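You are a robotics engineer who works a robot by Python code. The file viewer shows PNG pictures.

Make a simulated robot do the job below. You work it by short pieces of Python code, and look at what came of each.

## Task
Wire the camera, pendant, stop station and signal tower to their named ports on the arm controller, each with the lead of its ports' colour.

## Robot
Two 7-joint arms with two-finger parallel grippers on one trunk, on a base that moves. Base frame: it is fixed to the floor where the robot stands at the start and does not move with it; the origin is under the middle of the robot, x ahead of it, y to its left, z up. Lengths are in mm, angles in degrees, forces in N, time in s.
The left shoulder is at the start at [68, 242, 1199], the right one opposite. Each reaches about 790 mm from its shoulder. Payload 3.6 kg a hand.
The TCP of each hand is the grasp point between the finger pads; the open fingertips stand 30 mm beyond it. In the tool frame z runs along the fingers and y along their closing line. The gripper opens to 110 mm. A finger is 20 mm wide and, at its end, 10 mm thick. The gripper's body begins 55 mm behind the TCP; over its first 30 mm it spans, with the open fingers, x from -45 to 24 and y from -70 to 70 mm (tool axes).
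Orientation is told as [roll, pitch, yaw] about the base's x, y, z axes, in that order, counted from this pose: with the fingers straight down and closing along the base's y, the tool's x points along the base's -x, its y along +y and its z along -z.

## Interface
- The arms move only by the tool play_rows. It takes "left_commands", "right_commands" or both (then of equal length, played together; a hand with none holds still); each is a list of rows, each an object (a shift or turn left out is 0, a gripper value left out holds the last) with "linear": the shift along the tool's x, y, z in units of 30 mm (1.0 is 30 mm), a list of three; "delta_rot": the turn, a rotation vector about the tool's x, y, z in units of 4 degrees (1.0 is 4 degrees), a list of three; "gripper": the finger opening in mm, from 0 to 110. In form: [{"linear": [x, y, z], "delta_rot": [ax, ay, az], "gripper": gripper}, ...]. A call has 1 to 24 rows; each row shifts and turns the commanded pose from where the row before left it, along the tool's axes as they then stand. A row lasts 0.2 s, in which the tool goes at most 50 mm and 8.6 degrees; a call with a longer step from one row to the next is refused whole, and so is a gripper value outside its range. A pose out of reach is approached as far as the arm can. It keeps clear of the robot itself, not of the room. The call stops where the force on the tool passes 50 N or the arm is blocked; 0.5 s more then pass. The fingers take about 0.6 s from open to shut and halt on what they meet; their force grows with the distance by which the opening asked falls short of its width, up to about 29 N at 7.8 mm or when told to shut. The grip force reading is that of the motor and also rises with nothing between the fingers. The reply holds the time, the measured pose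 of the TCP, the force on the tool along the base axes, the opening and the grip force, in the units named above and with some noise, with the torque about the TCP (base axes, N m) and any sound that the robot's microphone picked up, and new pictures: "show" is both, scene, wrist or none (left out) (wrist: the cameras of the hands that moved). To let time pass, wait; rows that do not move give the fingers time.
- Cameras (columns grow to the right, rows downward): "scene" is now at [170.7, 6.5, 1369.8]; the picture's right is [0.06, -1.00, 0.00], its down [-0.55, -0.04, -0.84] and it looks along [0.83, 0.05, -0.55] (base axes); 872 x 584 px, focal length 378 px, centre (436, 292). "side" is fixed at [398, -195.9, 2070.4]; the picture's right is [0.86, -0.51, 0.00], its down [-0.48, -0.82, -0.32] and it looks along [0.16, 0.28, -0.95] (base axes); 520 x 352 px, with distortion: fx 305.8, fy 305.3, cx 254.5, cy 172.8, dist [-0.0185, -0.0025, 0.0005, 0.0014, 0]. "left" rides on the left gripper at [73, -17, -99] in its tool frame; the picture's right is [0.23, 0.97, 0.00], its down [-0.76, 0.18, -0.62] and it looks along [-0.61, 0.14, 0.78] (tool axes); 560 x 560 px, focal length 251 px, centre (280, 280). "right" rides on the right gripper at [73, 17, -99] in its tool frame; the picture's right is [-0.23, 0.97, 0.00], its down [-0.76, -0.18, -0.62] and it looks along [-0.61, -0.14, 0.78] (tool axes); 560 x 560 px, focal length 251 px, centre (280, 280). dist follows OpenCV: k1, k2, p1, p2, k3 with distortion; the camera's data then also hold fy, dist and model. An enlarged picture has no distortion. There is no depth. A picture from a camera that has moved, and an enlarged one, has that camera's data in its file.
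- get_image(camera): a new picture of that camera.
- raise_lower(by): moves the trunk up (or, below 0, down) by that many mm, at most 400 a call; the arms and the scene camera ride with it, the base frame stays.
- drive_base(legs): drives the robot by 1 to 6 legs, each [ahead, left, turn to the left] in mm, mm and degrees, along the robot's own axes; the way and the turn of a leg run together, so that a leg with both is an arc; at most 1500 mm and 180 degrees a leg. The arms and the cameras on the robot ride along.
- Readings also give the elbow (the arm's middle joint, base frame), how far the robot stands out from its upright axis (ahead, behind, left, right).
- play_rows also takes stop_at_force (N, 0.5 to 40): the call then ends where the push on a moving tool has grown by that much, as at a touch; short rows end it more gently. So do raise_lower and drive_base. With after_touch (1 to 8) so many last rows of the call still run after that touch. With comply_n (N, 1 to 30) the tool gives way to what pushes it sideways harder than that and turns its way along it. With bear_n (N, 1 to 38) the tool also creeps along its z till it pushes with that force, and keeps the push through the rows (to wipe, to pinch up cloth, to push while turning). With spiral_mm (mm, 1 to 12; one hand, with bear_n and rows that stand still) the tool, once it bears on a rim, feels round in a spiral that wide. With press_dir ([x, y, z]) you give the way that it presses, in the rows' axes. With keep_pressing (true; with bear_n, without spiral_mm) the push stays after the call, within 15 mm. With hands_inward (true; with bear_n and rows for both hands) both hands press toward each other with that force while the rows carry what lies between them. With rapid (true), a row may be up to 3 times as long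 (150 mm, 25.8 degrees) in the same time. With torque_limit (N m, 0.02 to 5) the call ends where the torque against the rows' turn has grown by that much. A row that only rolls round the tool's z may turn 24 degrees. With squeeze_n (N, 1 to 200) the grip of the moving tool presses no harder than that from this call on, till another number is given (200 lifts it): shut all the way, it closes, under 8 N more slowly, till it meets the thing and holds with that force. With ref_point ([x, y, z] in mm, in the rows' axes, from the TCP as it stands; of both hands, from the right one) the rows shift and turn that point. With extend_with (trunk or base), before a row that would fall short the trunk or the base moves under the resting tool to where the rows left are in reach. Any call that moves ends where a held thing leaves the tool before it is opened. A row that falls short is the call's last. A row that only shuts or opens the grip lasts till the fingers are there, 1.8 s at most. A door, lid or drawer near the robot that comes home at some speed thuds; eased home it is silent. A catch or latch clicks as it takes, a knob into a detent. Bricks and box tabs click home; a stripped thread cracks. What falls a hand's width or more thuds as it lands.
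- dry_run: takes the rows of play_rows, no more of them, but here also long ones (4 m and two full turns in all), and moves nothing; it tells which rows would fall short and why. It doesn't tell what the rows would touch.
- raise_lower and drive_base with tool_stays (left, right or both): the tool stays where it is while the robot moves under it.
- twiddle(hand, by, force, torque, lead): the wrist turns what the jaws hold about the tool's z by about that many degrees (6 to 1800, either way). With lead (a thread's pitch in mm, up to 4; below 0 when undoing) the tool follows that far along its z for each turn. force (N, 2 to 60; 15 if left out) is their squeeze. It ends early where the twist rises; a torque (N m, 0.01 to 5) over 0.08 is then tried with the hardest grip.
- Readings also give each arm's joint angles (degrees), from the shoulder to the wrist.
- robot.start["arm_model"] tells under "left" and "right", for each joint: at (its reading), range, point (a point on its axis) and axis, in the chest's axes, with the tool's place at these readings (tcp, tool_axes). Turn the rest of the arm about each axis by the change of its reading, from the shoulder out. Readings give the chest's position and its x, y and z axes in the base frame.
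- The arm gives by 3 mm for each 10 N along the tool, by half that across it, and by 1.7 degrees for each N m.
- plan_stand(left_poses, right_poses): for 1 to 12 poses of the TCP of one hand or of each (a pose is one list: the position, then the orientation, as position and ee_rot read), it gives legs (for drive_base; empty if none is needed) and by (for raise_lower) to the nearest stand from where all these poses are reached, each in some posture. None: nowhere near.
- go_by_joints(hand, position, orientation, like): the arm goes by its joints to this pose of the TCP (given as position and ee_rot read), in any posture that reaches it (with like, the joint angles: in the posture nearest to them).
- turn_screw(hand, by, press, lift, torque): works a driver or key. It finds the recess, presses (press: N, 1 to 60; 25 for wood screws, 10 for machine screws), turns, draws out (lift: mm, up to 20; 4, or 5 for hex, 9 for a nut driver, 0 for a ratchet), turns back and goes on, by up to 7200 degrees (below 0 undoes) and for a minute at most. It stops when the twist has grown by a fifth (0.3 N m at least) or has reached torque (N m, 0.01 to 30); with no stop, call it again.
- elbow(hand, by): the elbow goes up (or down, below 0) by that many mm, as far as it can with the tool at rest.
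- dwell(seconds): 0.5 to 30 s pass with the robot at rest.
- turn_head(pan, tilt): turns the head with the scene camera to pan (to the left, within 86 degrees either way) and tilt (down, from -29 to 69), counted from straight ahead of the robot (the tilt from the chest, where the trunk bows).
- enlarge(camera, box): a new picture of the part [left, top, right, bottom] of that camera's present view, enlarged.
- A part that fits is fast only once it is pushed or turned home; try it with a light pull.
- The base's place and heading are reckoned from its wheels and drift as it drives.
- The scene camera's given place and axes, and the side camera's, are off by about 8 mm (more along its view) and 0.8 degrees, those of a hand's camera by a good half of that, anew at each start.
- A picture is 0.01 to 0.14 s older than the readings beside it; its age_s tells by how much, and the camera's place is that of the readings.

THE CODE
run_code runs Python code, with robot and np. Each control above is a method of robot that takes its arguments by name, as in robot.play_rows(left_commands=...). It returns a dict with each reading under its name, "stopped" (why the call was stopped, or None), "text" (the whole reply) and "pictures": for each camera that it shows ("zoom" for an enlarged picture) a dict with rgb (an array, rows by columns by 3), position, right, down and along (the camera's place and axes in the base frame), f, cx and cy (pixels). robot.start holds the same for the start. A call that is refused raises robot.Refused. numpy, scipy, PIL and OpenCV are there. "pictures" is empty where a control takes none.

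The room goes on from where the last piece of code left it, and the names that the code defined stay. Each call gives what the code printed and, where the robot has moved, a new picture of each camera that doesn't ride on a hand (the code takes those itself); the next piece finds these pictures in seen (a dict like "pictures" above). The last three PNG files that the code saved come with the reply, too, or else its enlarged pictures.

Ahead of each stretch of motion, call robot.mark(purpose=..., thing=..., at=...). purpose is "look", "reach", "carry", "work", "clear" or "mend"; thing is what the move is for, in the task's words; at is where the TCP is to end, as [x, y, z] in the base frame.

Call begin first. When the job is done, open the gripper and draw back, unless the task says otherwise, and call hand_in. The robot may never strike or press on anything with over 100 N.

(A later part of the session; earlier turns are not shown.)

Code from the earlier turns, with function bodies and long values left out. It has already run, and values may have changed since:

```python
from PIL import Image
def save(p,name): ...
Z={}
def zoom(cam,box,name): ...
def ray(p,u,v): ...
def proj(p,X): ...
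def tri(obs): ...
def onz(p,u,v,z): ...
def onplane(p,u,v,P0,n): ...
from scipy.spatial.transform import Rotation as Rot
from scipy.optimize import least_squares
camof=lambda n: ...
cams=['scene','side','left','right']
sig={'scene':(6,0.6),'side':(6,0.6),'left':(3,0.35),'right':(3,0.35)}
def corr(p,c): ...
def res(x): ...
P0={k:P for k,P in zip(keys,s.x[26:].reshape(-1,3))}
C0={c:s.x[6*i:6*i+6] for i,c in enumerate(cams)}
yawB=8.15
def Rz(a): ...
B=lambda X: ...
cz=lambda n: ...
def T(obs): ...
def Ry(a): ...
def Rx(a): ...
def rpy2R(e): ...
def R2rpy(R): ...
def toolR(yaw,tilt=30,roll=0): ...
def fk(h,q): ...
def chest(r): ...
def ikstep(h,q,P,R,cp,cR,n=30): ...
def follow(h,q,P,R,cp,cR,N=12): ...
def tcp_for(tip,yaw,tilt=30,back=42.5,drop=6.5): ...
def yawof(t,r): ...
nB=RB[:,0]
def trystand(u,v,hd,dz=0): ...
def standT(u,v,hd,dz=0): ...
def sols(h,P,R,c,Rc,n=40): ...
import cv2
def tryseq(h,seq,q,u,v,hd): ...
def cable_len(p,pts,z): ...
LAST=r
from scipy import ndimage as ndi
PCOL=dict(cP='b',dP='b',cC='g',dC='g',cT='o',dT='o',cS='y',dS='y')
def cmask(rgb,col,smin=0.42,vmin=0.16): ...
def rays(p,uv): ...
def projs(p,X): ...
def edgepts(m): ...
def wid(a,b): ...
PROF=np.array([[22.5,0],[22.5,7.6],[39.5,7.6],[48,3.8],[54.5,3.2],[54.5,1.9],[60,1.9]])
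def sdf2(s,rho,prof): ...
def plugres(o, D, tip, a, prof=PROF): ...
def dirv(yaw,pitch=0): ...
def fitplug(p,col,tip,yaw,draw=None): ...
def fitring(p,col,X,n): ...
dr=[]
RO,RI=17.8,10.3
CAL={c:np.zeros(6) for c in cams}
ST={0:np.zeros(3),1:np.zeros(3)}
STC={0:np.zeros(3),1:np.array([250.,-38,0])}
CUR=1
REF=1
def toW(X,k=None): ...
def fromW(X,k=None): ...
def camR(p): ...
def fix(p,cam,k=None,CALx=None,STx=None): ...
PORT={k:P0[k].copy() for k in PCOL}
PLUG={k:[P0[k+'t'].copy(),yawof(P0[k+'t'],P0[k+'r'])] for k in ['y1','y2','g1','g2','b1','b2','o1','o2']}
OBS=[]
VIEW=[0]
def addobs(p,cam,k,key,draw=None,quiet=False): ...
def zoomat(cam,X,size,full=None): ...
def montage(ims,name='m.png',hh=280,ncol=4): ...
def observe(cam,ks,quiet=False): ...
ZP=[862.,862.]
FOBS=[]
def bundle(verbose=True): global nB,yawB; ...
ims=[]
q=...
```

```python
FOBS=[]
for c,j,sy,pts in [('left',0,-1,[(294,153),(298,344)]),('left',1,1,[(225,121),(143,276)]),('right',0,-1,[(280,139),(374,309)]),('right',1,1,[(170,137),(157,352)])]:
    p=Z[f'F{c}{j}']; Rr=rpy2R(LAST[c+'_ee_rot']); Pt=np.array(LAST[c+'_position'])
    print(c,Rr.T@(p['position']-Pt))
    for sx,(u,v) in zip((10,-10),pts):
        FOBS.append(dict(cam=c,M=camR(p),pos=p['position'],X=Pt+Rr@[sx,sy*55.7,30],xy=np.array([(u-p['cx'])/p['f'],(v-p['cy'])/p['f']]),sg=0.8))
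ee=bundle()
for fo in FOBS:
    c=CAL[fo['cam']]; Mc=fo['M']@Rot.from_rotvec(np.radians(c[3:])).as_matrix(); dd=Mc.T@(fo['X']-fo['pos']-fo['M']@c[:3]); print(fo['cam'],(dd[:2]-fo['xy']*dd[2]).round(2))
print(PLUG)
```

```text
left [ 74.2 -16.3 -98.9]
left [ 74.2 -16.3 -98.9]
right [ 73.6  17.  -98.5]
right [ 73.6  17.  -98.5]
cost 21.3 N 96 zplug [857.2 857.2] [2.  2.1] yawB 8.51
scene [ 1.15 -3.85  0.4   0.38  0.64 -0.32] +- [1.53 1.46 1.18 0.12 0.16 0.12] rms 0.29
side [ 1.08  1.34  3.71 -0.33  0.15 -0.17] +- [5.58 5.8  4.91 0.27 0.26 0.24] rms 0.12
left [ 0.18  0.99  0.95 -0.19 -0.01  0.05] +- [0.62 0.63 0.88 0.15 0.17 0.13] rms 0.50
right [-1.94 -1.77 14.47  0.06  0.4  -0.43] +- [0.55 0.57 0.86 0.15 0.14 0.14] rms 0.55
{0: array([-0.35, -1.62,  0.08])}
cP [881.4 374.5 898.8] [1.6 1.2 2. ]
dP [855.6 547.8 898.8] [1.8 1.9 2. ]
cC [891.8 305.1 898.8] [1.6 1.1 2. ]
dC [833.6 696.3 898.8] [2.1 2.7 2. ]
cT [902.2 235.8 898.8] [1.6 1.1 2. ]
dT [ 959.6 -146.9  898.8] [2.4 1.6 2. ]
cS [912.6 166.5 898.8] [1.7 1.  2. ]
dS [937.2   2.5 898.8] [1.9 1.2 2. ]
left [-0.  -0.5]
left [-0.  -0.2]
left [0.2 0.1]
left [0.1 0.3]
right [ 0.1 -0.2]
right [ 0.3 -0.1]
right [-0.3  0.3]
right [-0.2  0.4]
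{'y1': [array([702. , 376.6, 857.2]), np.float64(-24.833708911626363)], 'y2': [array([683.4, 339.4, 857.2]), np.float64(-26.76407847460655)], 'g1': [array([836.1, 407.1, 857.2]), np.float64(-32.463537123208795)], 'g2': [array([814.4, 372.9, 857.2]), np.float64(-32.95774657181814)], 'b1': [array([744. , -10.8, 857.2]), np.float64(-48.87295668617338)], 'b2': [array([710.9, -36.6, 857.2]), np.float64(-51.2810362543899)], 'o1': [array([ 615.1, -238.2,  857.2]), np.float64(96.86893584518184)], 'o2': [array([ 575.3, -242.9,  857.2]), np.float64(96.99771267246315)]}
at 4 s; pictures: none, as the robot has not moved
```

```python
RB=Rz(yawB)
def pose(h,r=None):
    r=r or LAST; return np.array(r[h+'_position'],float),rpy2R(r[h+'_ee_rot'])
Pw,Rw=tcp_for(*PLUG['o2']); Pw=Pw-RB[:,1]*180+[0,0,190]
c,Rc=chest(LAST)
qw,e=ikstep('right',[87,99,-109,97,143,-77,-84],Pw,Rw,c,Rc); print(Pw,R2rpy(Rw),qw,e)
qs=np.array(LAST['right_joint angles'])
for s_ in np.linspace(0,1,11):
    p,R,pts,_=fk('right',qs+(qw-qs)*s_); print(s_.round(1),c+Rc@p,(Rc@R)[:,2].round(2),c+Rc@pts[3])
def slerp(Ra,Rb,s): return Rot.from_rotvec(Rot.from_matrix(Rb@Ra.T).as_rotvec()*s).as_matrix()@Ra
def torows(P,R,poses,grips=None):
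    rows=[]
    for i,(Pn,Rn) in enumerate(poses):
        row=dict(linear=[float(a) for a in R.T@(Pn-P)/30],delta_rot=[float(a) for a in np.degrees(Rot.from_matrix(R.T@Rn).as_rotvec())/4])
        if grips is not None and grips[i] is not None: row['gripper']=float(grips[i])
        rows.append(row); P,R=Pn,Rn
    return rows
def path(P,R,way,step=38,rstep=6.5,rs=(0,1),nmin=2):
    # smooth curve (Bezier through the control points), eased; the turn runs over the share rs of it
    from scipy.special import comb
    C=np.array([P]+[w for w in way[0]]); Rn=way[1]; n=len(C)-1; t=np.linspace(0,1,200)
    X=sum(comb(n,i)*((1-t)**(n-i)*t**i)[:,None]*C[i] for i in range(n+1))
    L=np.r_[0,np.cumsum(np.linalg.norm(np.diff(X,axis=0),axis=1))]+np.linspace(0,1e-6,200); ang=np.degrees(Rot.from_matrix(Rn@R.T).magnitude())
    N=int(max(nmin,np.ceil(L[-1]*1.25/step),np.ceil(ang*1.25/rstep/(rs[1]-rs[0])))); N=min(N,24)
    u=np.linspace(0,1,N+1)[1:]; u=u-0.25*np.sin(2*np.pi*u)/(2*np.pi)
    return [(np.array([np.interp(a*L[-1],L,X[:,j]) for j in range(3)]),slerp(R,Rn,np.clip((a-rs[0])/(rs[1]-rs[0]),0,1))) for a in u]
Pg,Rg=tcp_for(*PLUG['y2']); P,R=pose('left')
ps=path(P,R,([Pg+[0,0,60]-Rg[:,2]*120,Pg+[0,0,45]-Rg[:,2]*20],Rg))
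print(len(ps),Pg); print(robot.dry_run(left_commands=torows(P,R,ps))['text'])
```

```text
[ 607.9 -469.4 1071.7] [  0. -30.  97.] [  90.3  107.9  -77.9  108.2  160.7 -112.8  -49.1] 0.01240694159422905
0.0 [ 658.     3.5 1244. ] [-0. -0. -1.] [ 601.4 -276.7 1389.7]
0.1 [ 650.4   21.2 1259.8] [-0.2  0.4 -0.9] [ 613.2 -325.7 1363.9]
0.2 [ 664.5   28.4 1311.5] [-0.3  0.8 -0.5] [ 615.1 -373.6 1334.7]
0.3 [ 718.8    1.6 1374.5] [-0.2  1.  -0.1] [ 606.8 -419.2 1304.3]
0.4 [ 804.2  -69.9 1408.2] [0.2 0.9 0.2] [ 588.2 -461.2 1274.9]
0.5 [ 885.9 -175.3 1384. ] [0.6 0.7 0.3] [ 560.2 -498.5 1248.5]
0.6 [ 924.8 -287.1 1305. ] [0.9 0.5 0. ] [ 523.7 -530.  1227.1]
0.7 [ 901.  -377.3 1202.8] [ 0.9  0.3 -0.4] [ 480.5 -554.8 1212.2]
0.8 [ 822.6 -432.5 1117.1] [ 0.6  0.3 -0.7] [ 432.5 -571.9 1204.8]
0.9 [ 715.9 -458.1 1073. ] [ 0.3  0.4 -0.9] [ 382.  -580.9 1205.5]
1.0 [ 607.9 -469.4 1071.7] [-0.1  0.5 -0.9] [ 331.4 -581.3 1214.3]
10 [639.8 361.4 881.7]
every row is in reach
at 4 s; pictures: scene, side
```

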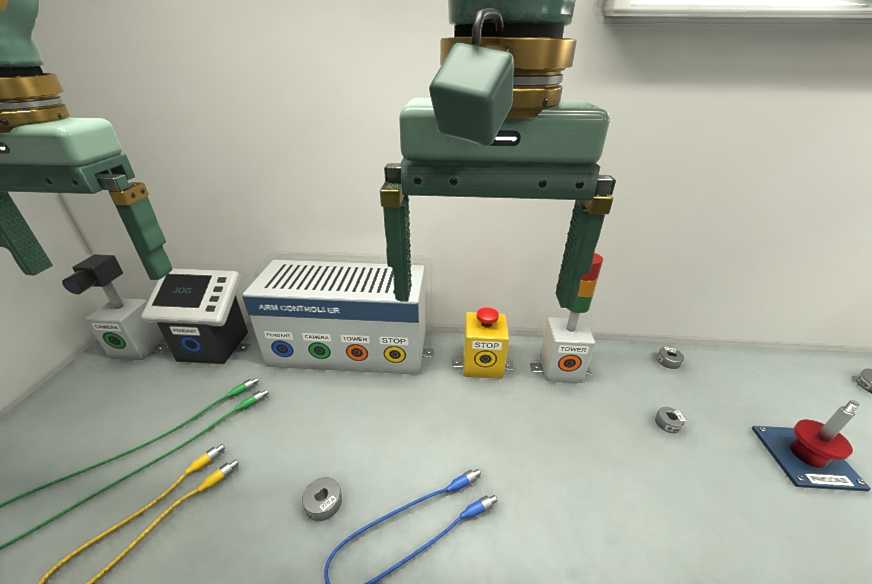

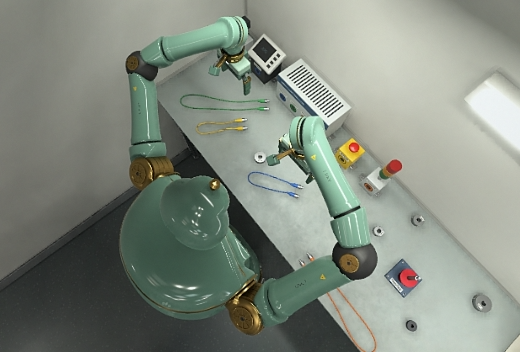

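```python
Pw[2]-=30
qw,e=ikstep('right',[100,105,-110,105,143,-100,-60],Pw,Rw,c,Rc); print(qw,e)
robot.mark(purpose='reach',thing='orange lead (waiting place, clear of the left arm)',at=[float(a) for a in Pw])
try:
    r=robot.go_by_joints(hand='right',position=[float(a) for a in Pw],orientation=[float(a) for a in R2rpy(Rw)],like=[float(a) for a in qw]); LAST=r; print(r['text'])
except robot.Refused as ex: print('refused',ex)
```

```text
[ 104.5  107.9  -93.5  108.7  155.6 -112.1  -49.7] 0.00426264234148348
time: 9.1
left_position: [657.3, 363.8, 1220.3]
left_ee_rot: [0.0, 0.0, 8.7]
left_force: [0.2, -0.3, 0.8]
left_moment: [0.03, -0.04, -0.01]
left_grip_width: 109.9
left_gripper_force: 0.0
left_joint angles: [133.8, 55.8, -101.4, 92.1, 163.5, -137.8, 90.0]
left_elbow: [405.4, 470.9, 1313.2]
right_position: [607.6, -469.8, 1040.3]
right_ee_rot: [-0.3, -30.0, 97.0]
right_force: [-0.1, -0.1, -0.7]
right_moment: [-0.01, 0.0, -0.01]
right_grip_width: 109.7
right_gripper_force: 0.1
right_joint angles: [96.8, 107.9, -88.2, 108.7, 155.3, -108.6, -52.7]
right_elbow: [330.4, -581.3, 1202.1]
trunk travel left (down, up): [-315.0, 448.0]
robot x, y, heading: [250.3, -37.7, 8.5]
stands out: [515.0, 304.0, 553.0, 633.0]
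chest position: [296.3, -33.7, 1201.9]
chest axes: [[0.9799, 0.1472, -0.1345], [-0.1486, 0.9889, 0.0001], [0.133, 0.0199, 0.9909]]
head pan, tilt: [3.7, 33.3]
at 9 s; pictures: scene, side
```

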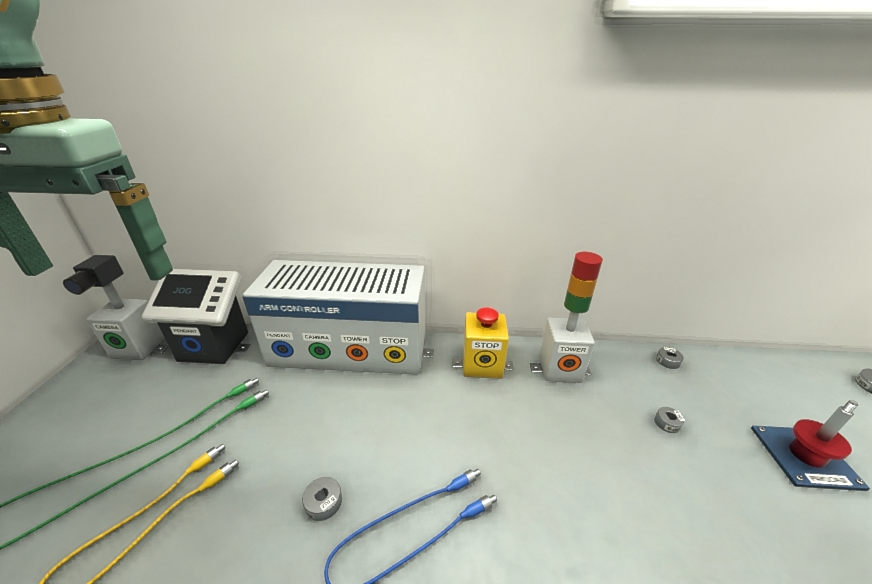

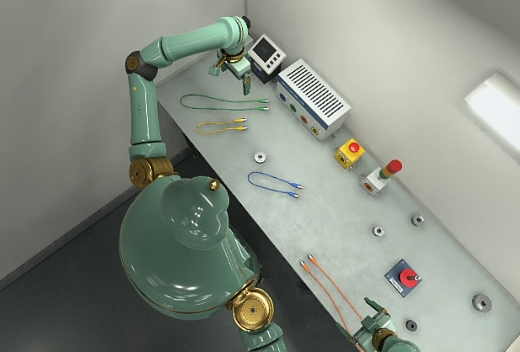

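```python
ims=observe('right',['o1','o2','b1','b2','y1','y2','dT','dS'])
for i in range(4):
    r=robot.get_image(camera='left'); print(r['pictures']['left']['position'],r['pictures']['left']['along'].tolist(),r.get('left_position'),r.get('left_ee_rot'))
def play(h,poses,grips=None,start=None,**kw):
    global LAST
    P,R=start or pose(h)
    r=robot.play_rows(**{h+'_commands':torows(P,R,poses,grips)},**kw); LAST=r
    Pm,Rm=pose(h)
    print(h,'t',r['time'],'at',Pm,r[h+'_ee_rot'],'err',Pm-poses[-1][0],'%.1f deg'%np.degrees(Rot.from_matrix(Rm@poses[-1][1].T).magnitude()),'F',r[h+'_force'],'grip',r[h+'_grip_width'],r[h+'_gripper_force'],'stopped',r['stopped'])
    print('  q',r[h+'_joint angles'],'elbow',B(r[h+'_elbow']))
    extra=[l for l in r['text'].split('\n') if not l.startswith(('left_','right_','time','trunk','robot x','stands','chest','head'))]
    if extra: print('  ',extra)
    return r
Pg,Rg=tcp_for(*PLUG['y2']); P,R=pose('left')
ps=path(P,R,([Pg+[0,0,60]-Rg[:,2]*120,Pg+[0,0,35]-Rg[:,2]*20],Rg))
robot.mark(purpose='reach',thing='yellow lead, first plug',at=[float(a) for a in Pg])
r=play('left',ps,list(np.linspace(110,32,len(ps)+1)[1:]),show='wrist')
save(r['pictures']['left'],'w.png')
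```

```text
right o1 d [-3.2  5.3  0. ] yaw 96.1 rms 0.34 n 348
right o2 d [-3.3  5.1  0. ] yaw 96.0 rms 0.29 n 342
right b1 d [-0.9 12.6  0. ] yaw -48.7 rms 0.27 n 190
right b2 no (array([703.4, -18.5, 857.2]), np.float64(-51.77577115976045), np.float64(0.7844657201418034), np.int64(72))
right y1 d [-18.   -9.1   0. ] yaw -24.6 rms 0.33 n 88
right y2 no (array([677.5, 367.3, 857.2]), np.float64(-35.376436658655), np.float64(0.6091770062485359), np.int64(84))
right dT d [-1.2  7.8  1.3] r 18.53 10.47 rms 0.09 cover 1.00
right dS no None
[ 586.8  335.9 1318.6] [0.5779, 0.2318, -0.7826] None None
[ 586.8  335.9 1318.6] [0.5779, 0.2318, -0.7826] None None
[ 586.8  335.9 1318.6] [0.5779, 0.2318, -0.7826] None None
[ 586.8  335.9 1318.6] [0.5779, 0.2318, -0.7826] None None
left t 11.6 at [632.3 365.7 934.7] [-0.1, -29.9, -26.9] err [ 1.4 -0.2  0.7] 0.2 deg F [-0.2, -0.4, 0.0] grip 31.9 0.0 stopped None
  q [85.0, 83.9, -96.2, 120.6, 91.0, -52.1, 17.3] elbow [ 365.   471.8 1182.2]
   ["left joints allow a turn about the tool's z of: [190.0, -150.0]"]
at 12 s; pictures: scene, side, w.png
```

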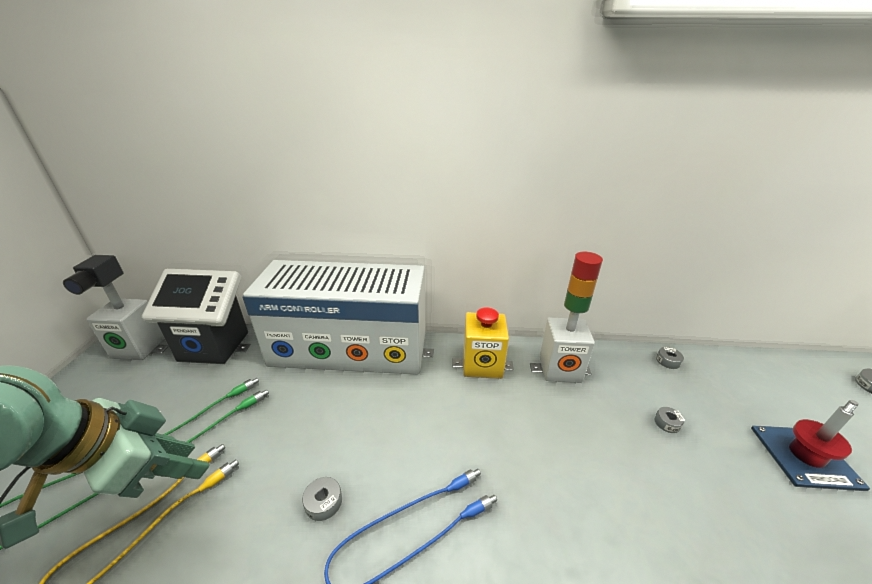

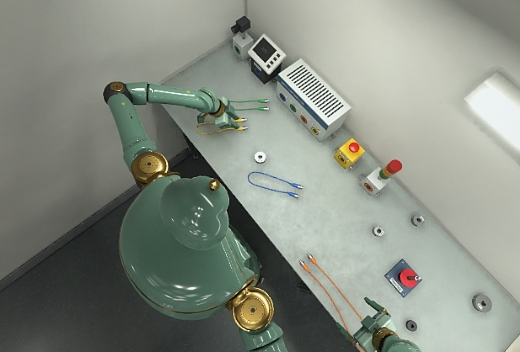

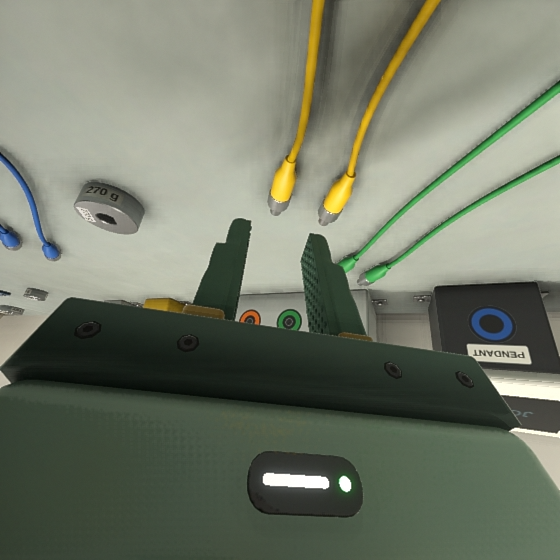

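```python
OBS[:]=[o for o in OBS if not(o['cam']=='right' and o['view']==VIEW[0] and o['key']=='y1')]
ims=observe('left',['y1','y2','g1','b2','cC','cT','dP'])
montage(ims,hh=400)
ee=bundle()
for o,e in zip(OBS,ee):
    if e>1.0 : print(o['cam'],o['view'],o['key'],o['s'],e.round(2))
print(PLUG['y2'],PLUG['y1'])
```

```text
left y1 d [ 0.7 -1.6  0. ] yaw -24.1 rms 0.22 n 366
left y2 d [ 0.3 -2.5  0. ] yaw -27.8 rms 0.43 n 330
left g1 d [ 1.5 -1.2  0. ] yaw -31.0 rms 0.27 n 176
left b2 d [  2.9 -13.2   0. ] yaw -53.9 rms 0.19 n 339
left cC d [ 0.4 -2.7  1.3] r 18.14 10.79 rms 0.14 cover 0.88
left cT d [ 0.5 -3.1  1.7] r 18.54 10.50 rms 0.14 cover 0.62
left dP d [ 0.3 -2.   0.1] r 18.03 10.79 rms 0.05 cover 1.00
cost 33.9 N 114 zplug [858.9 858.9] [0.4 0.4] yawB 8.31
scene [ 0.54 -3.92 -1.47  0.27  0.74 -0.22] +- [1.21 1.23 0.87 0.09 0.1  0.06] rms 0.26
side [ 0.67  1.56  4.05 -0.38  0.08 -0.07] +- [5.47 5.89 3.85 0.27 0.25 0.19] rms 0.13
left [ 0.56  1.65 -0.52  0.04 -0.12  0.24] +- [0.57 0.46 0.86 0.07 0.1  0.06] rms 0.62
right [-2.2  -0.91 13.57  0.39  0.33 -0.35] +- [0.63 0.49 0.72 0.07 0.07 0.06] rms 0.65
{0: array([ 0.8 , -1.9 ,  0.11])}
cP [878.5 372.8 900.4] [0.7 0.7 0.6]
dP [853.3 545.4 900.4] [0.8 0.9 0.6]
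cC [888.6 303.3 900.4] [0.6 0.6 0.5]
dC [831.7 693.5 900.4] [1.1 1.3 0.6]
cT [898.7 234.1 900.5] [0.6 0.7 0.6]
dT [ 954.4 -146.9  900.5] [0.6 0.5 0.5]
cS [908.9 164.9 900.4] [0.6 0.5 0.6]
dS [932.9   1.7 900.4] [0.7 0.5 0.6]
left 0 y2 22 1.01
left 0 y2 44 1.06
right 0 b1 22 1.37
right 0 b1 44 1.43
right 0 b2 44 1.17
right 0 cS None 1.79
left 2 dP None 1.09
left 5 b2 22 1.09
left 5 b2 44 1.14
[array([681.2, 338.4, 858.9]), np.float64(-27.402100371441595)] [array([699.9, 375.6, 858.9]), np.float64(-24.71706318580615)]
at 12 s; pictures: m.png
```

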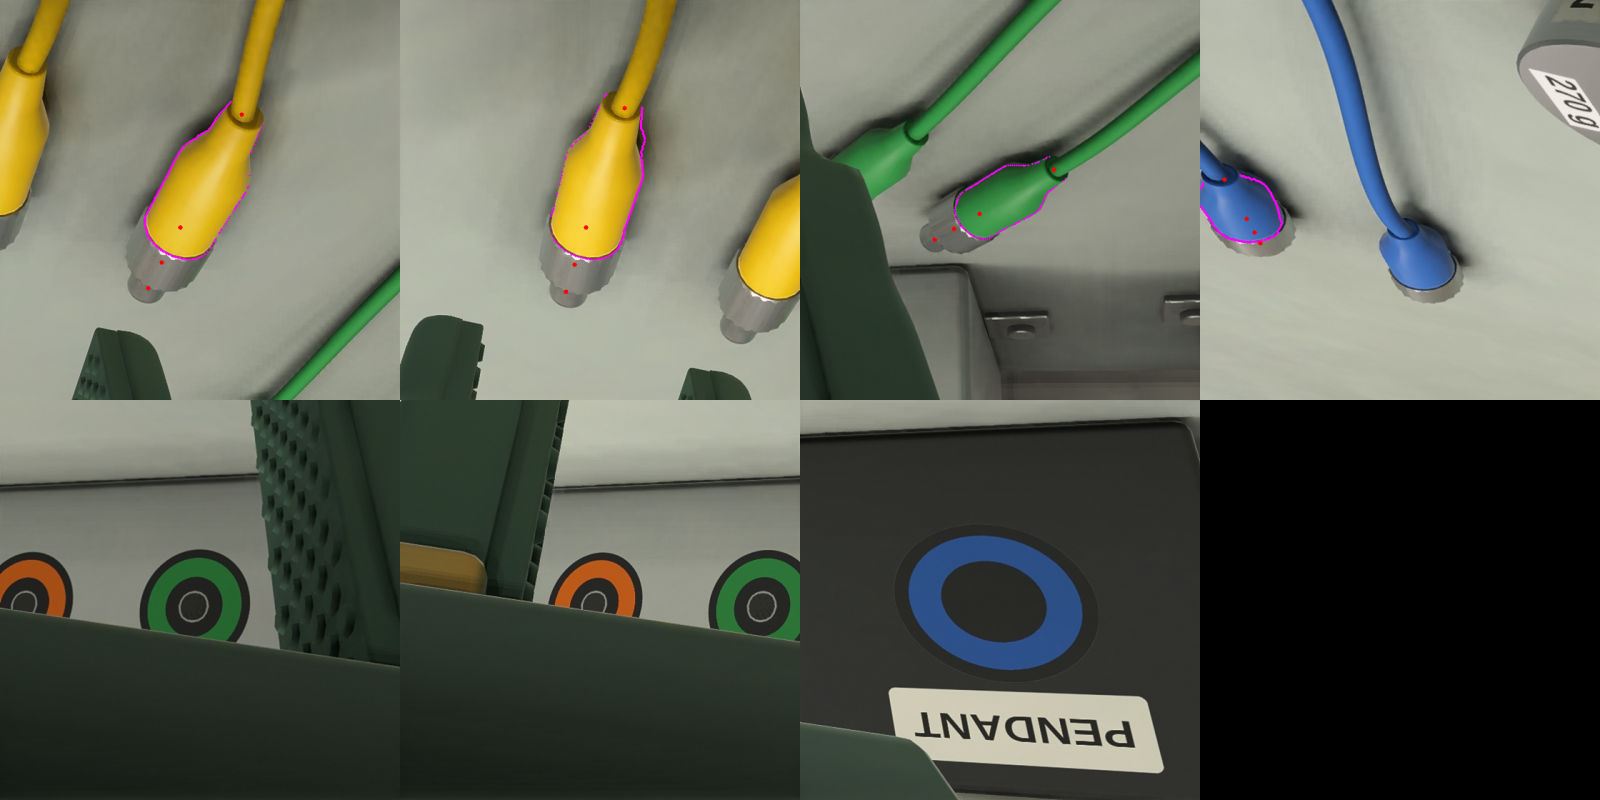

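```python
CT={'left':[],'right':[]}
def addCT(h,r,p):
    P,R=np.array(r[h+'_position']),rpy2R(r[h+'_ee_rot']); CT[h].append((R.T@(p['position']-P),R.T@camR(p)))
for h in CT: addCT(h,robot.start,robot.start['pictures'][h]); addCT(h,LAST,robot.get_image(camera=h)['pictures'][h])
CT['left'].append((np.array([74.2,-16.3,-98.9]),CT['left'][0][1])); CT['right'].append((np.array([73.6,17,-98.5]),CT['right'][0][1]))
def camtool(h):
    sg=1 if h=='right' else -1
    ct=np.mean([np.abs(a) for hh in CT for a,_ in CT[hh]],0); ct=np.clip(ct,[72.5,16.5,98.5],[73.5,17.5,99.5])*[1,sg,-1]
    return ct,Rot.from_matrix(np.array([b for _,b in CT[h]])).mean().as_matrix()
def toolfromcam(h,p):
    ct,Mt=camtool(h); R=camR(p)@Mt.T; return p['position']-R@ct,R
def pose(h,r=None):
    p=robot.get_image(camera=h)['pictures'][h]
    if r is not None: addCT(h,r,p)
    return toolfromcam(h,p)
print([a for a,_ in CT['left']],[a for a,_ in CT['right']],camtool('left')[0])
def mkF():
    FOBS[:]=[]
    for c,j,sy,pts in [('left',0,-1,[(294,153),(298,344)]),('left',1,1,[(225,121),(143,276)]),('right',0,-1,[(280,139),(374,309)]),('right',1,1,[(170,137),(157,352)])]:
        p=Z[f'F{c}{j}']; Pt,Rr=toolfromcam(c,p)
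        for sx,(u,v) in zip((10,-10),pts):
            FOBS.append(dict(cam=c,M=camR(p),pos=p['position'],X=Pt+Rr@[sx,sy*55.7,30],xy=np.array([(u-p['cx'])/p['f'],(v-p['cy'])/p['f']]),sg=0.7))
mkF(); bundle(False); print(ZP,PLUG['y2'],CAL['left'])
def play(h,poses,grips=None,start=None,**kw):
    global LAST
    P,R=start or pose(h)
    r=robot.play_rows(**{h+'_commands':torows(P,R,poses,grips)},**kw); LAST=r
    Pm,Rm=pose(h,r)
    print(h,'t',r['time'],'at',Pm,r[h+'_ee_rot'],'err',Pm-poses[-1][0],'%.1f deg'%np.degrees(Rot.from_matrix(Rm@poses[-1][1].T).magnitude()),'F',r[h+'_force'],'grip',r[h+'_grip_width'],r[h+'_gripper_force'],'stopped',r['stopped'])
    print('  q',r[h+'_joint angles'],'elbow',B(r[h+'_elbow']))
    extra=[l for l in r['text'].split('\n') if not l.startswith(('left_','right_','time','trunk','robot x','stands','chest','head')) and 'joints allow' not in l]
    if extra: print('  ',extra)
    return r
Pg,Rg=tcp_for(*PLUG['y2'],back=37.5); P,R=pose('left')
ps=path(P,R,([Pg+[0,0,25],Pg],Rg),step=14,rs=(0,0.5))
r=play('left',ps,stop_at_force=5,show='wrist')
p=robot.enlarge(camera='left',box=[200,160,360,320])['pictures']['zoom']
p2=zoomat('scene',PLUG['y2'][0],130)
montage([p['rgb'],p2['rgb']],hh=560)
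```

```text
[array([  72.8,  -18.9, -100.9]), array([  72.9,  -17.6, -100.2]), array([ 74.2, -16.3, -98.9])] [array([ 73.1,  16.2, -97.7]), array([ 73.8,  16.2, -98.9]), array([ 73.6,  17. , -98.5])] [ 73.4 -17.  -99.2]
[np.float64(858.3736389132742), np.float64(858.400380813602)] [array([681.2, 339. , 858.4]), np.float64(-27.42496080046097)] [ 1.6  0.8 -0.3 -0.1 -0.2  0.2]
left t 14.2 at [638.4 359.9 881.3] [-0.1, -30.0, -26.9] err [-3.8  0.7 -1.5] 0.5 deg F [-0.4, 0.2, 0.2] grip 31.9 0.1 stopped None
  q [78.4, 78.6, -98.6, 115.3, 81.3, -43.4, 18.4] elbow [ 391.8  466.  1164.2]
at 14 s; pictures: scene, side, m.png
```

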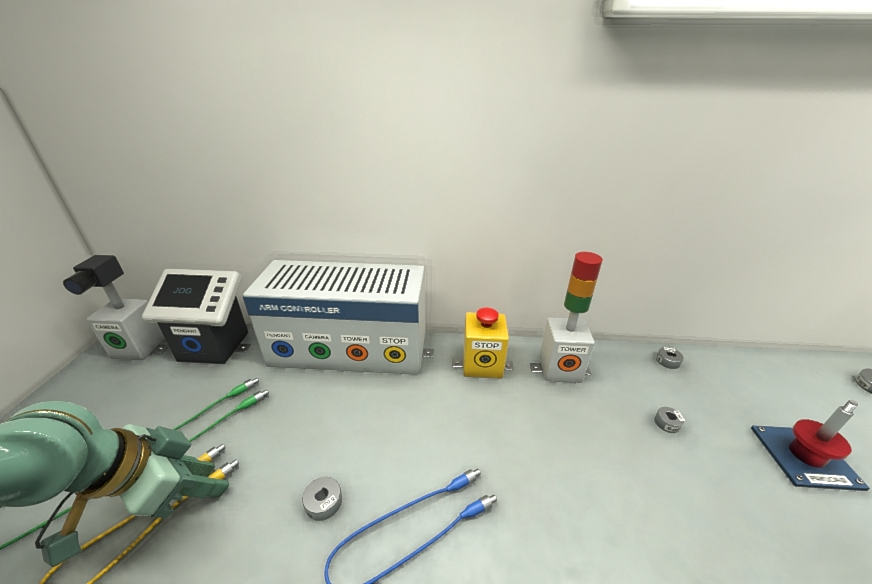

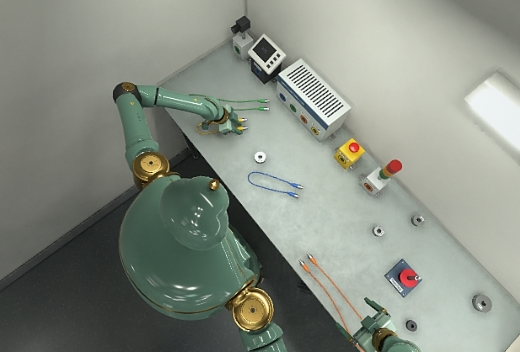

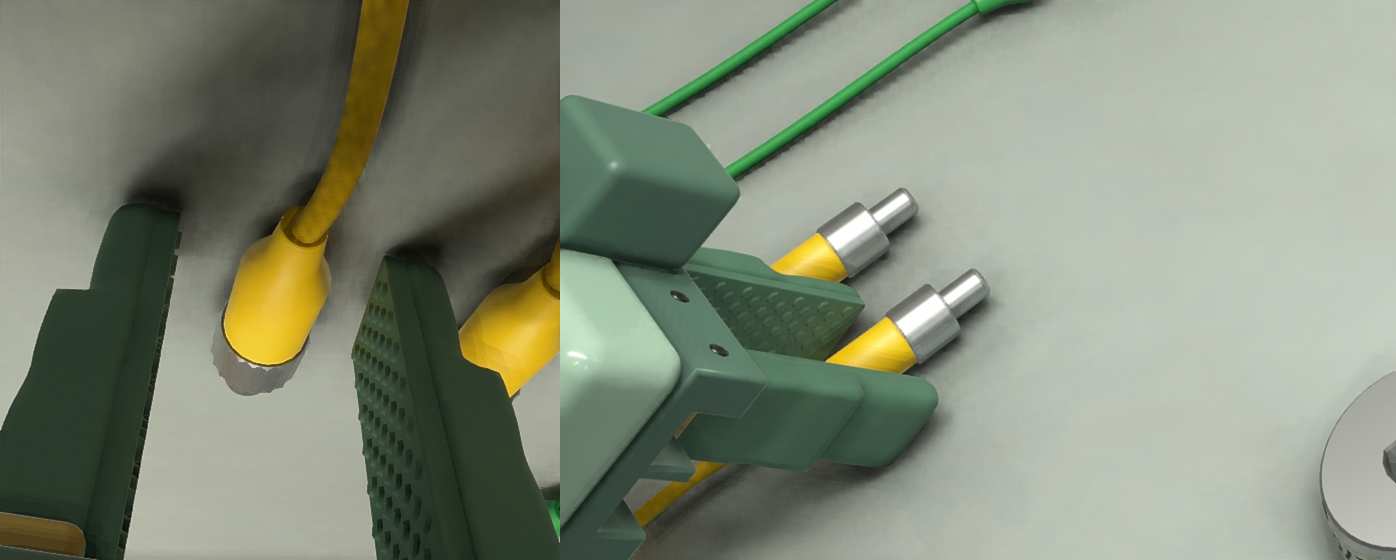

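```python
print(LAST['left_position'],pose('left')[0],Pg,[a for a,_ in CT['left']])
print(LAST['pictures']['left']['position'],robot.get_image(camera='left')['pictures']['left']['position'])
ims=observe('left',['y2','dP','cP','cC','g1'])
montage(ims,hh=400)
P,R=pose('left'); print('corner',P+R@[10,0,30],'tip in tool',R.T@(PLUG['y2'][0]-P))
```

```text
[640.0, 360.3, 880.8] [638.4 359.9 881.3] [642.3 359.2 882.9] [array([  72.8,  -18.9, -100.9]), array([  72.9,  -17.6, -100.2]), array([ 74.2, -16.3, -98.9]), array([  74.1,  -18.1, -100.6])]
[529.8 396.1 930.9] [529.8 396.1 930.9]
left y2 d [-1.5  0.4  0. ] yaw -27.1 rms 0.25 n 201
left dP d [ 0.  -0.  -0.7] r 17.97 10.79 rms 0.05 cover 1.00
left cP no None
left cC no None
left g1 d [-4.1 -0.9  0. ] yaw -32.7 rms 0.33 n 122
corner [644.  357.  850.3] tip in tool [-29.8   0.9  43.6]
at 14 s; pictures: m.png
```

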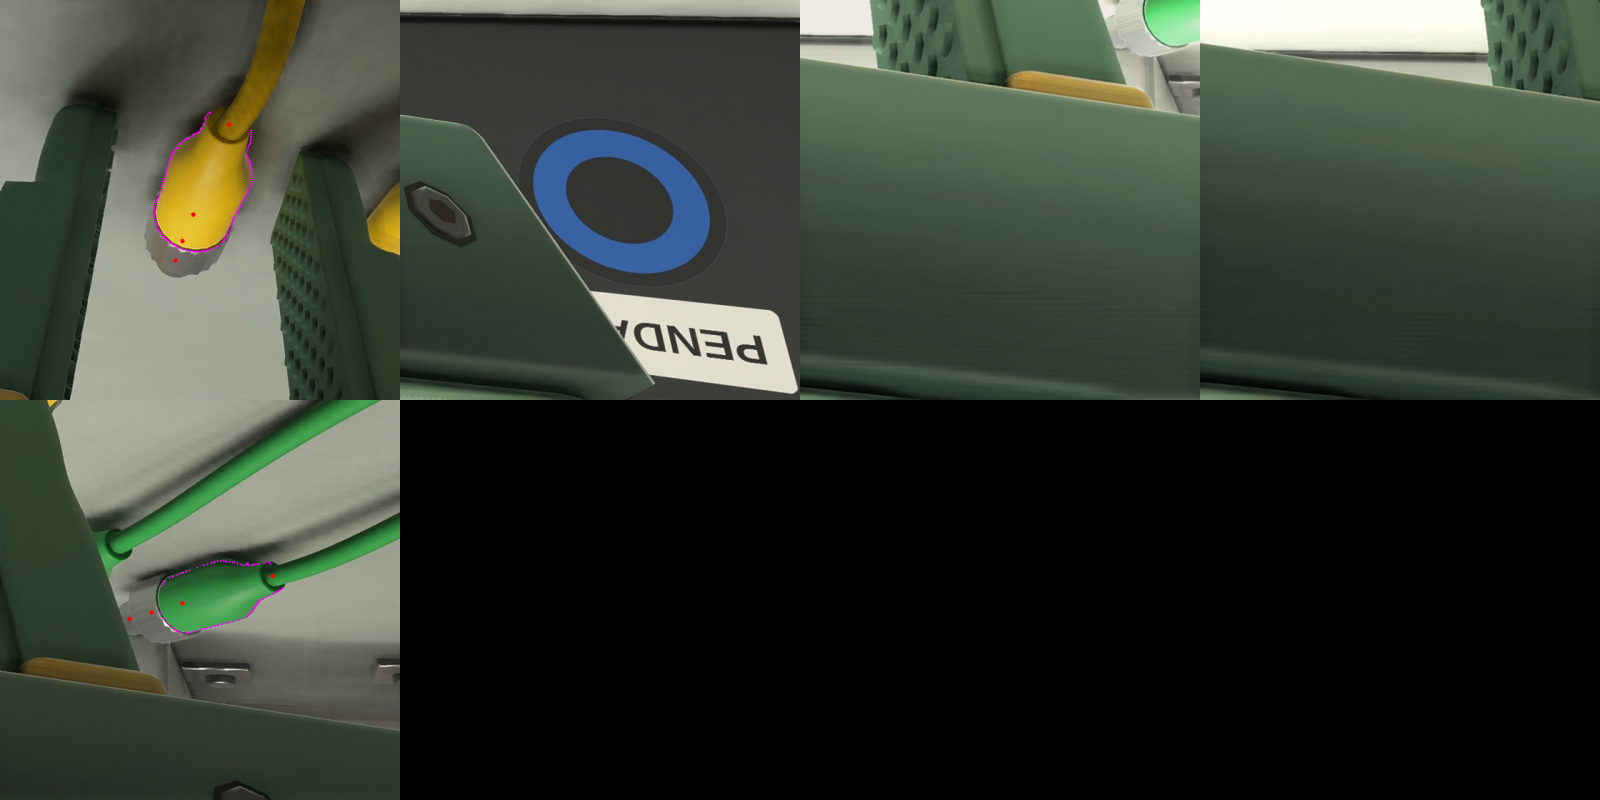

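```python
P,R=pose('left'); f=dirv(PLUG['y2'][1])
Pn=P+f*2.2+[0,0,0.6]+R[:,1]*0.7
r=play('left',[(Pn,R)]*4,[24,0,0,0])
def inhand(h,col,guess=None,show=True):
    # the held plug's tip and direction in the tool frame, from the hand camera
    box=[215,175,325,285] if h=='left' else [235,175,345,285]
    p=robot.enlarge(camera=h,box=box)['pictures']['zoom']; Pt,Rt=toolfromcam(h,p); q=fix(p,h,REF)
    return p,q,Pt,Rt
p,q,Pt,Rt=inhand('left','y')
p2=zoomat('scene',PLUG['y2'][0],100)
montage([p['rgb'],p2['rgb']],hh=560)
```

```text
left t 15.6 at [642.7 360.  882.2] [0.1, -30.0, -27.3] err [2.  0.5 0.2] 0.4 deg F [0.6, -0.2, -0.4] grip 14.4 29.2 stopped None
  q [78.4, 78.2, -98.4, 114.9, 81.5, -43.4, 18.0] elbow [ 391.2  462.2 1166.2]
at 16 s; pictures: scene, side, m.png
```

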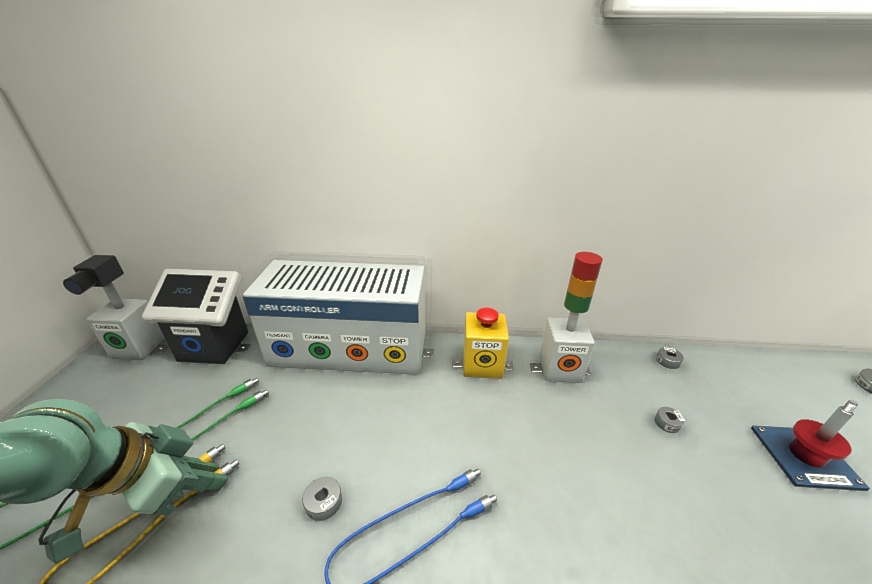

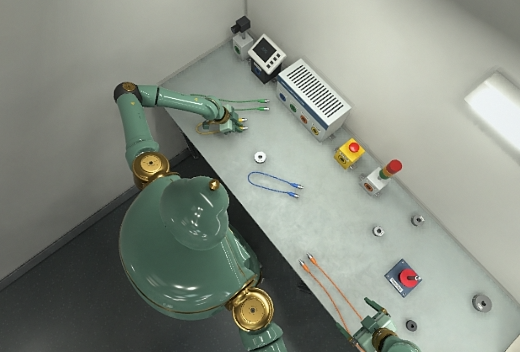

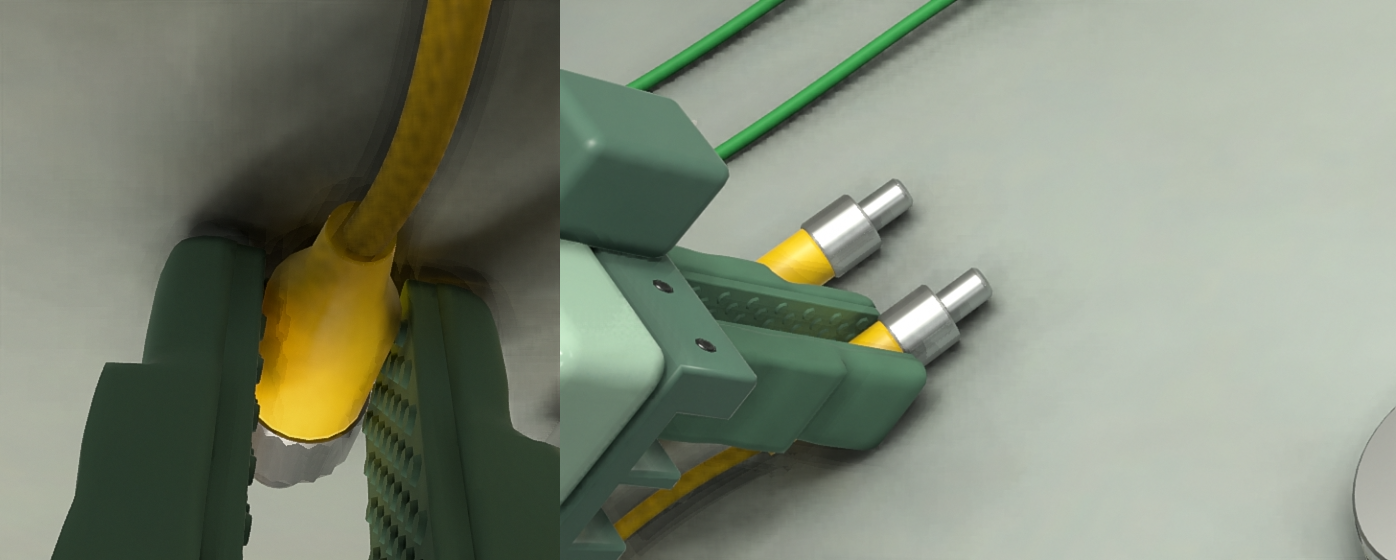

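```python
REFPIC=p
P,R=pose('left'); tipT=R.T@(PLUG['y2'][0]-P); print(tipT); tipT[1]=0
axT=R.T@dirv(PLUG['y2'][1]); axT[1]=0; axT/=np.linalg.norm(axT); print(axT)
def atport(k,gap,tipT,axT):
    tilt=np.degrees(np.arctan2(axT[2],-axT[0])); R=toolR(yawB,tilt)
    X=fromW(PORT[k]-nB*gap); R=Rz(-ST[CUR][2])@R
    return X-R@tipT,R
Pp,Rp=atport('cS',18,tipT,axT)
ps=path(P,R,([P+[0,0,110],Pp-nB*90+[0,0,50],Pp-nB*40,Pp],Rp),step=30,rs=(0.1,0.85))
print(len(ps),robot.dry_run(left_commands=torows(P,R,ps))['text'])
robot.mark(purpose='carry',thing='yellow lead to the controller STOP port',at=[float(a) for a in atport('cS',-10,tipT,axT)[0]])
r=play('left',ps)
p,q,Pt,Rt=inhand('left','y')
p2=zoomat('scene',PORT['cS']-nB*20,100)
p3=robot.enlarge(camera='left',box=[170,170,370,370])['pictures']['zoom']
montage([p['rgb'],p2['rgb'],p3['rgb']],hh=560,ncol=2)
```

```text
[-26.   -1.1  42.5]
[-0.9  0.   0.5]
15 every row is in reach
left t 19.1 at [847.1 154.9 923.4] [-0.4, -30.1, 8.2] err [-0.6 -1.4 -0.4] 0.4 deg F [-0.4, 1.0, -0.4] grip 14.4 29.0 stopped None
  q [88.1, 23.0, -96.1, 82.3, 75.9, -77.4, 90.7] elbow [ 602.   262.9 1145.9]
at 19 s; pictures: scene, side, m.png
```

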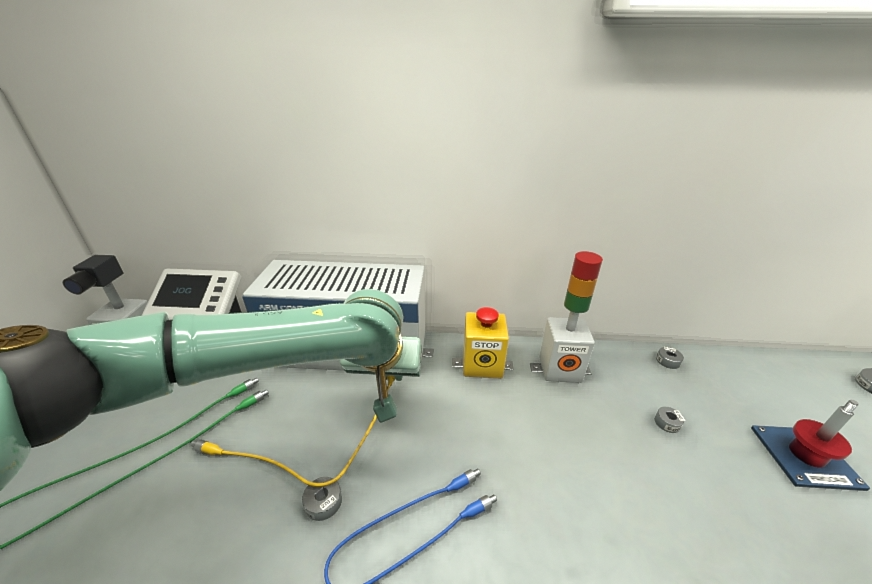

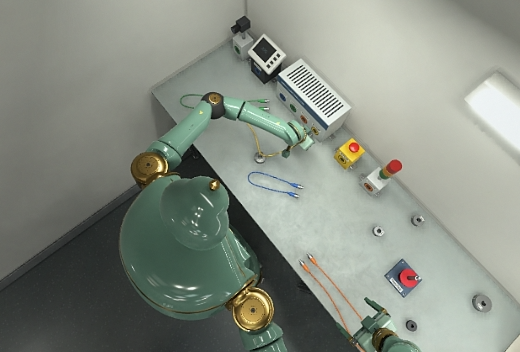

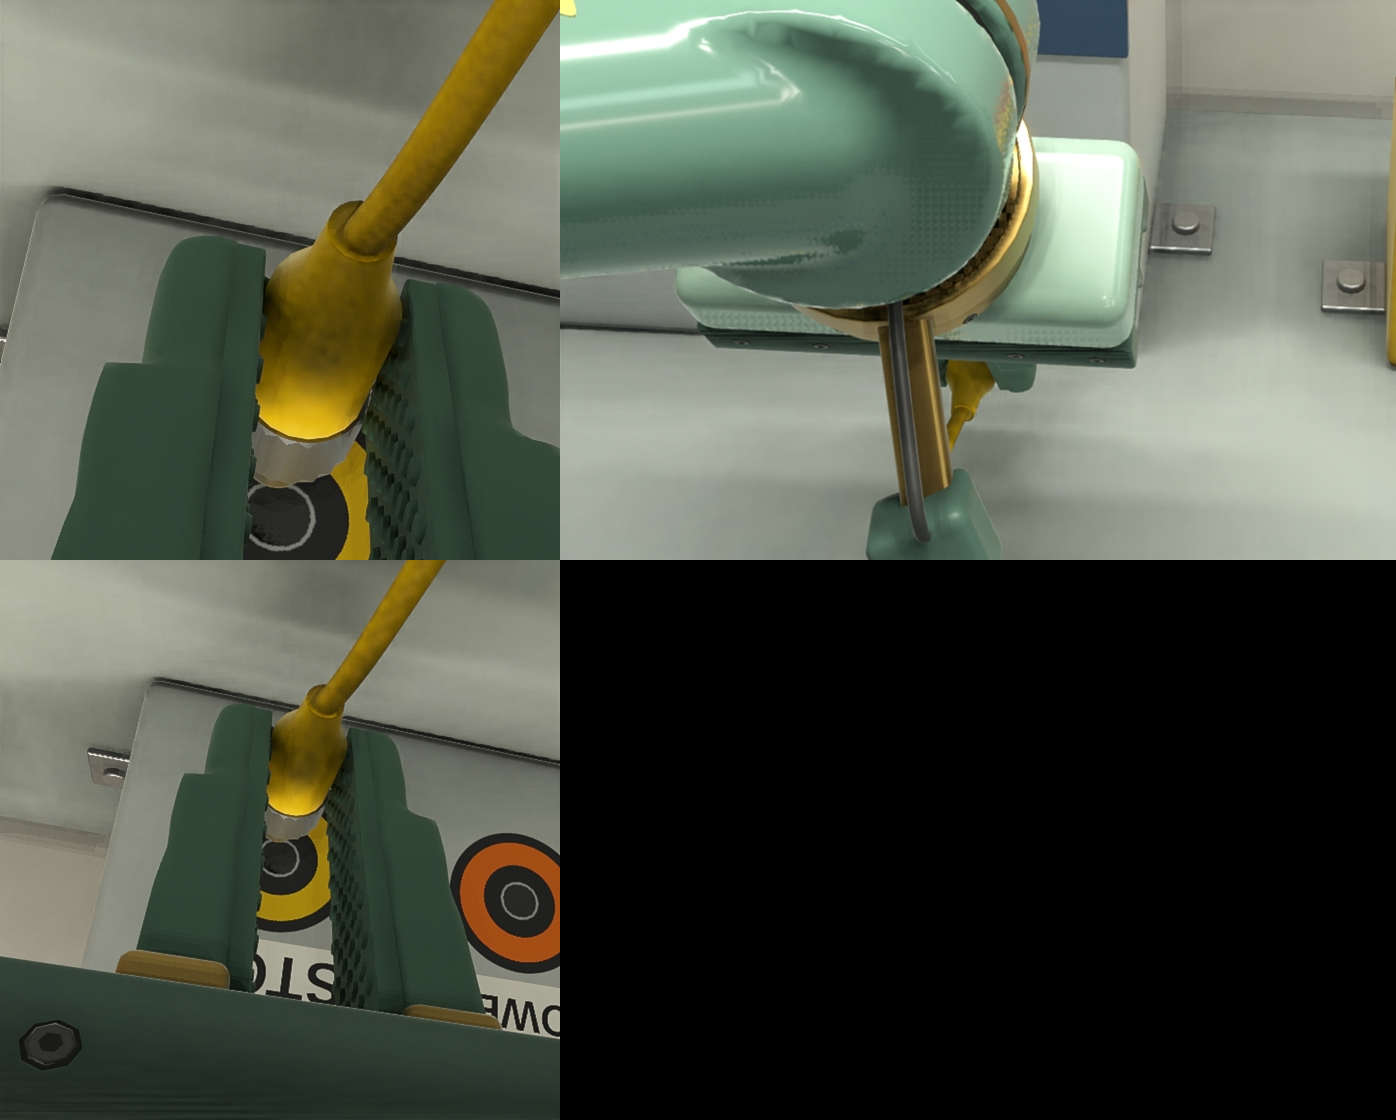

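```python
def circ(c,a,r,n=60):
    a=a/np.linalg.norm(a); e1=np.cross(a,[0.1,0.2,1]); e1/=np.linalg.norm(e1); e2=np.cross(a,e1); t=np.linspace(0,2*np.pi,n)
    return c+r*(np.outer(np.cos(t),e1)+np.outer(np.sin(t),e2))
def drawc(im,q,c,a,r,col):
    for u,v in projs(q,circ(c,a,r)): cv2.circle(im,(int(u),int(v)),1,col,-1)
def look(h,k,tipT,axT,others=(),add=False):
    P,R=pose(h); Pw_,Rw_=toW(P),Rz(ST[CUR][2])@R
    tip=Pw_+Rw_@tipT; ax=Rw_@axT; ims=[]
    full=robot.get_image(camera=h)['pictures'][h]; q0=fix(full,h); c=(proj(q0,PORT[k])+proj(q0,tip-ax*30))/2
    p=robot.enlarge(camera=h,box=[int(c[0]-55),int(c[1]-55),int(c[0]+55),int(c[1]+55)])['pictures']['zoom']; q=fix(p,h)
    im=np.ascontiguousarray(p['rgb']).copy()
    drawc(im,q,PORT[k],nB,5.5,(255,0,0)); drawc(im,q,PORT[k],nB,10.7,(255,0,0)); drawc(im,q,PORT[k],nB,18.1,(255,0,0))
    for s_,r_ in [(1,4.7),(10,8.15),(22.5,7.8),(54.5,3.2)]: drawc(im,q,tip-ax*s_,ax,r_,(0,255,255))
    ims.append(im)
    print('tip-port (u,v,z)',RB.T@(tip-PORT[k]))
    VIEW[0]+=1
    for kk in (k,)+tuple(others):
        pp=zoomat(h,PORT[kk],55,full)
        if pp is None: continue
        f=fitring(fix(pp,h),PCOL[kk],PORT[kk],nB)
        if f is not None: print(kk,'seen-model',RB.T@(f[0]-PORT[kk]),'r %.2f %.2f rms %.2f cover %.2f'%f[1:])
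        if add and kk!=k: addobs(pp,h,CUR,kk,quiet=True)
        ims.append(pp['rgb'])
    montage(ims[:3],hh=560,ncol=3)
    return p,q
p,q=look('left','cS',tipT,axT,['cT','cC','dS'],add=True)
```

```text
tip-port (u,v,z) [-18.9  -1.5  -0.4]
cS seen-model [0.  1.3 0.6] r 18.01 10.73 rms 0.25 cover 0.58
cT seen-model [0.  1.4 0.3] r 18.09 10.67 rms 0.04 cover 1.00
cC seen-model [0.  1.3 0.2] r 17.92 10.78 rms 0.04 cover 1.00
dS seen-model [0.  0.7 0.8] r 18.15 10.75 rms 0.05 cover 1.00
at 19 s; pictures: m.png
```

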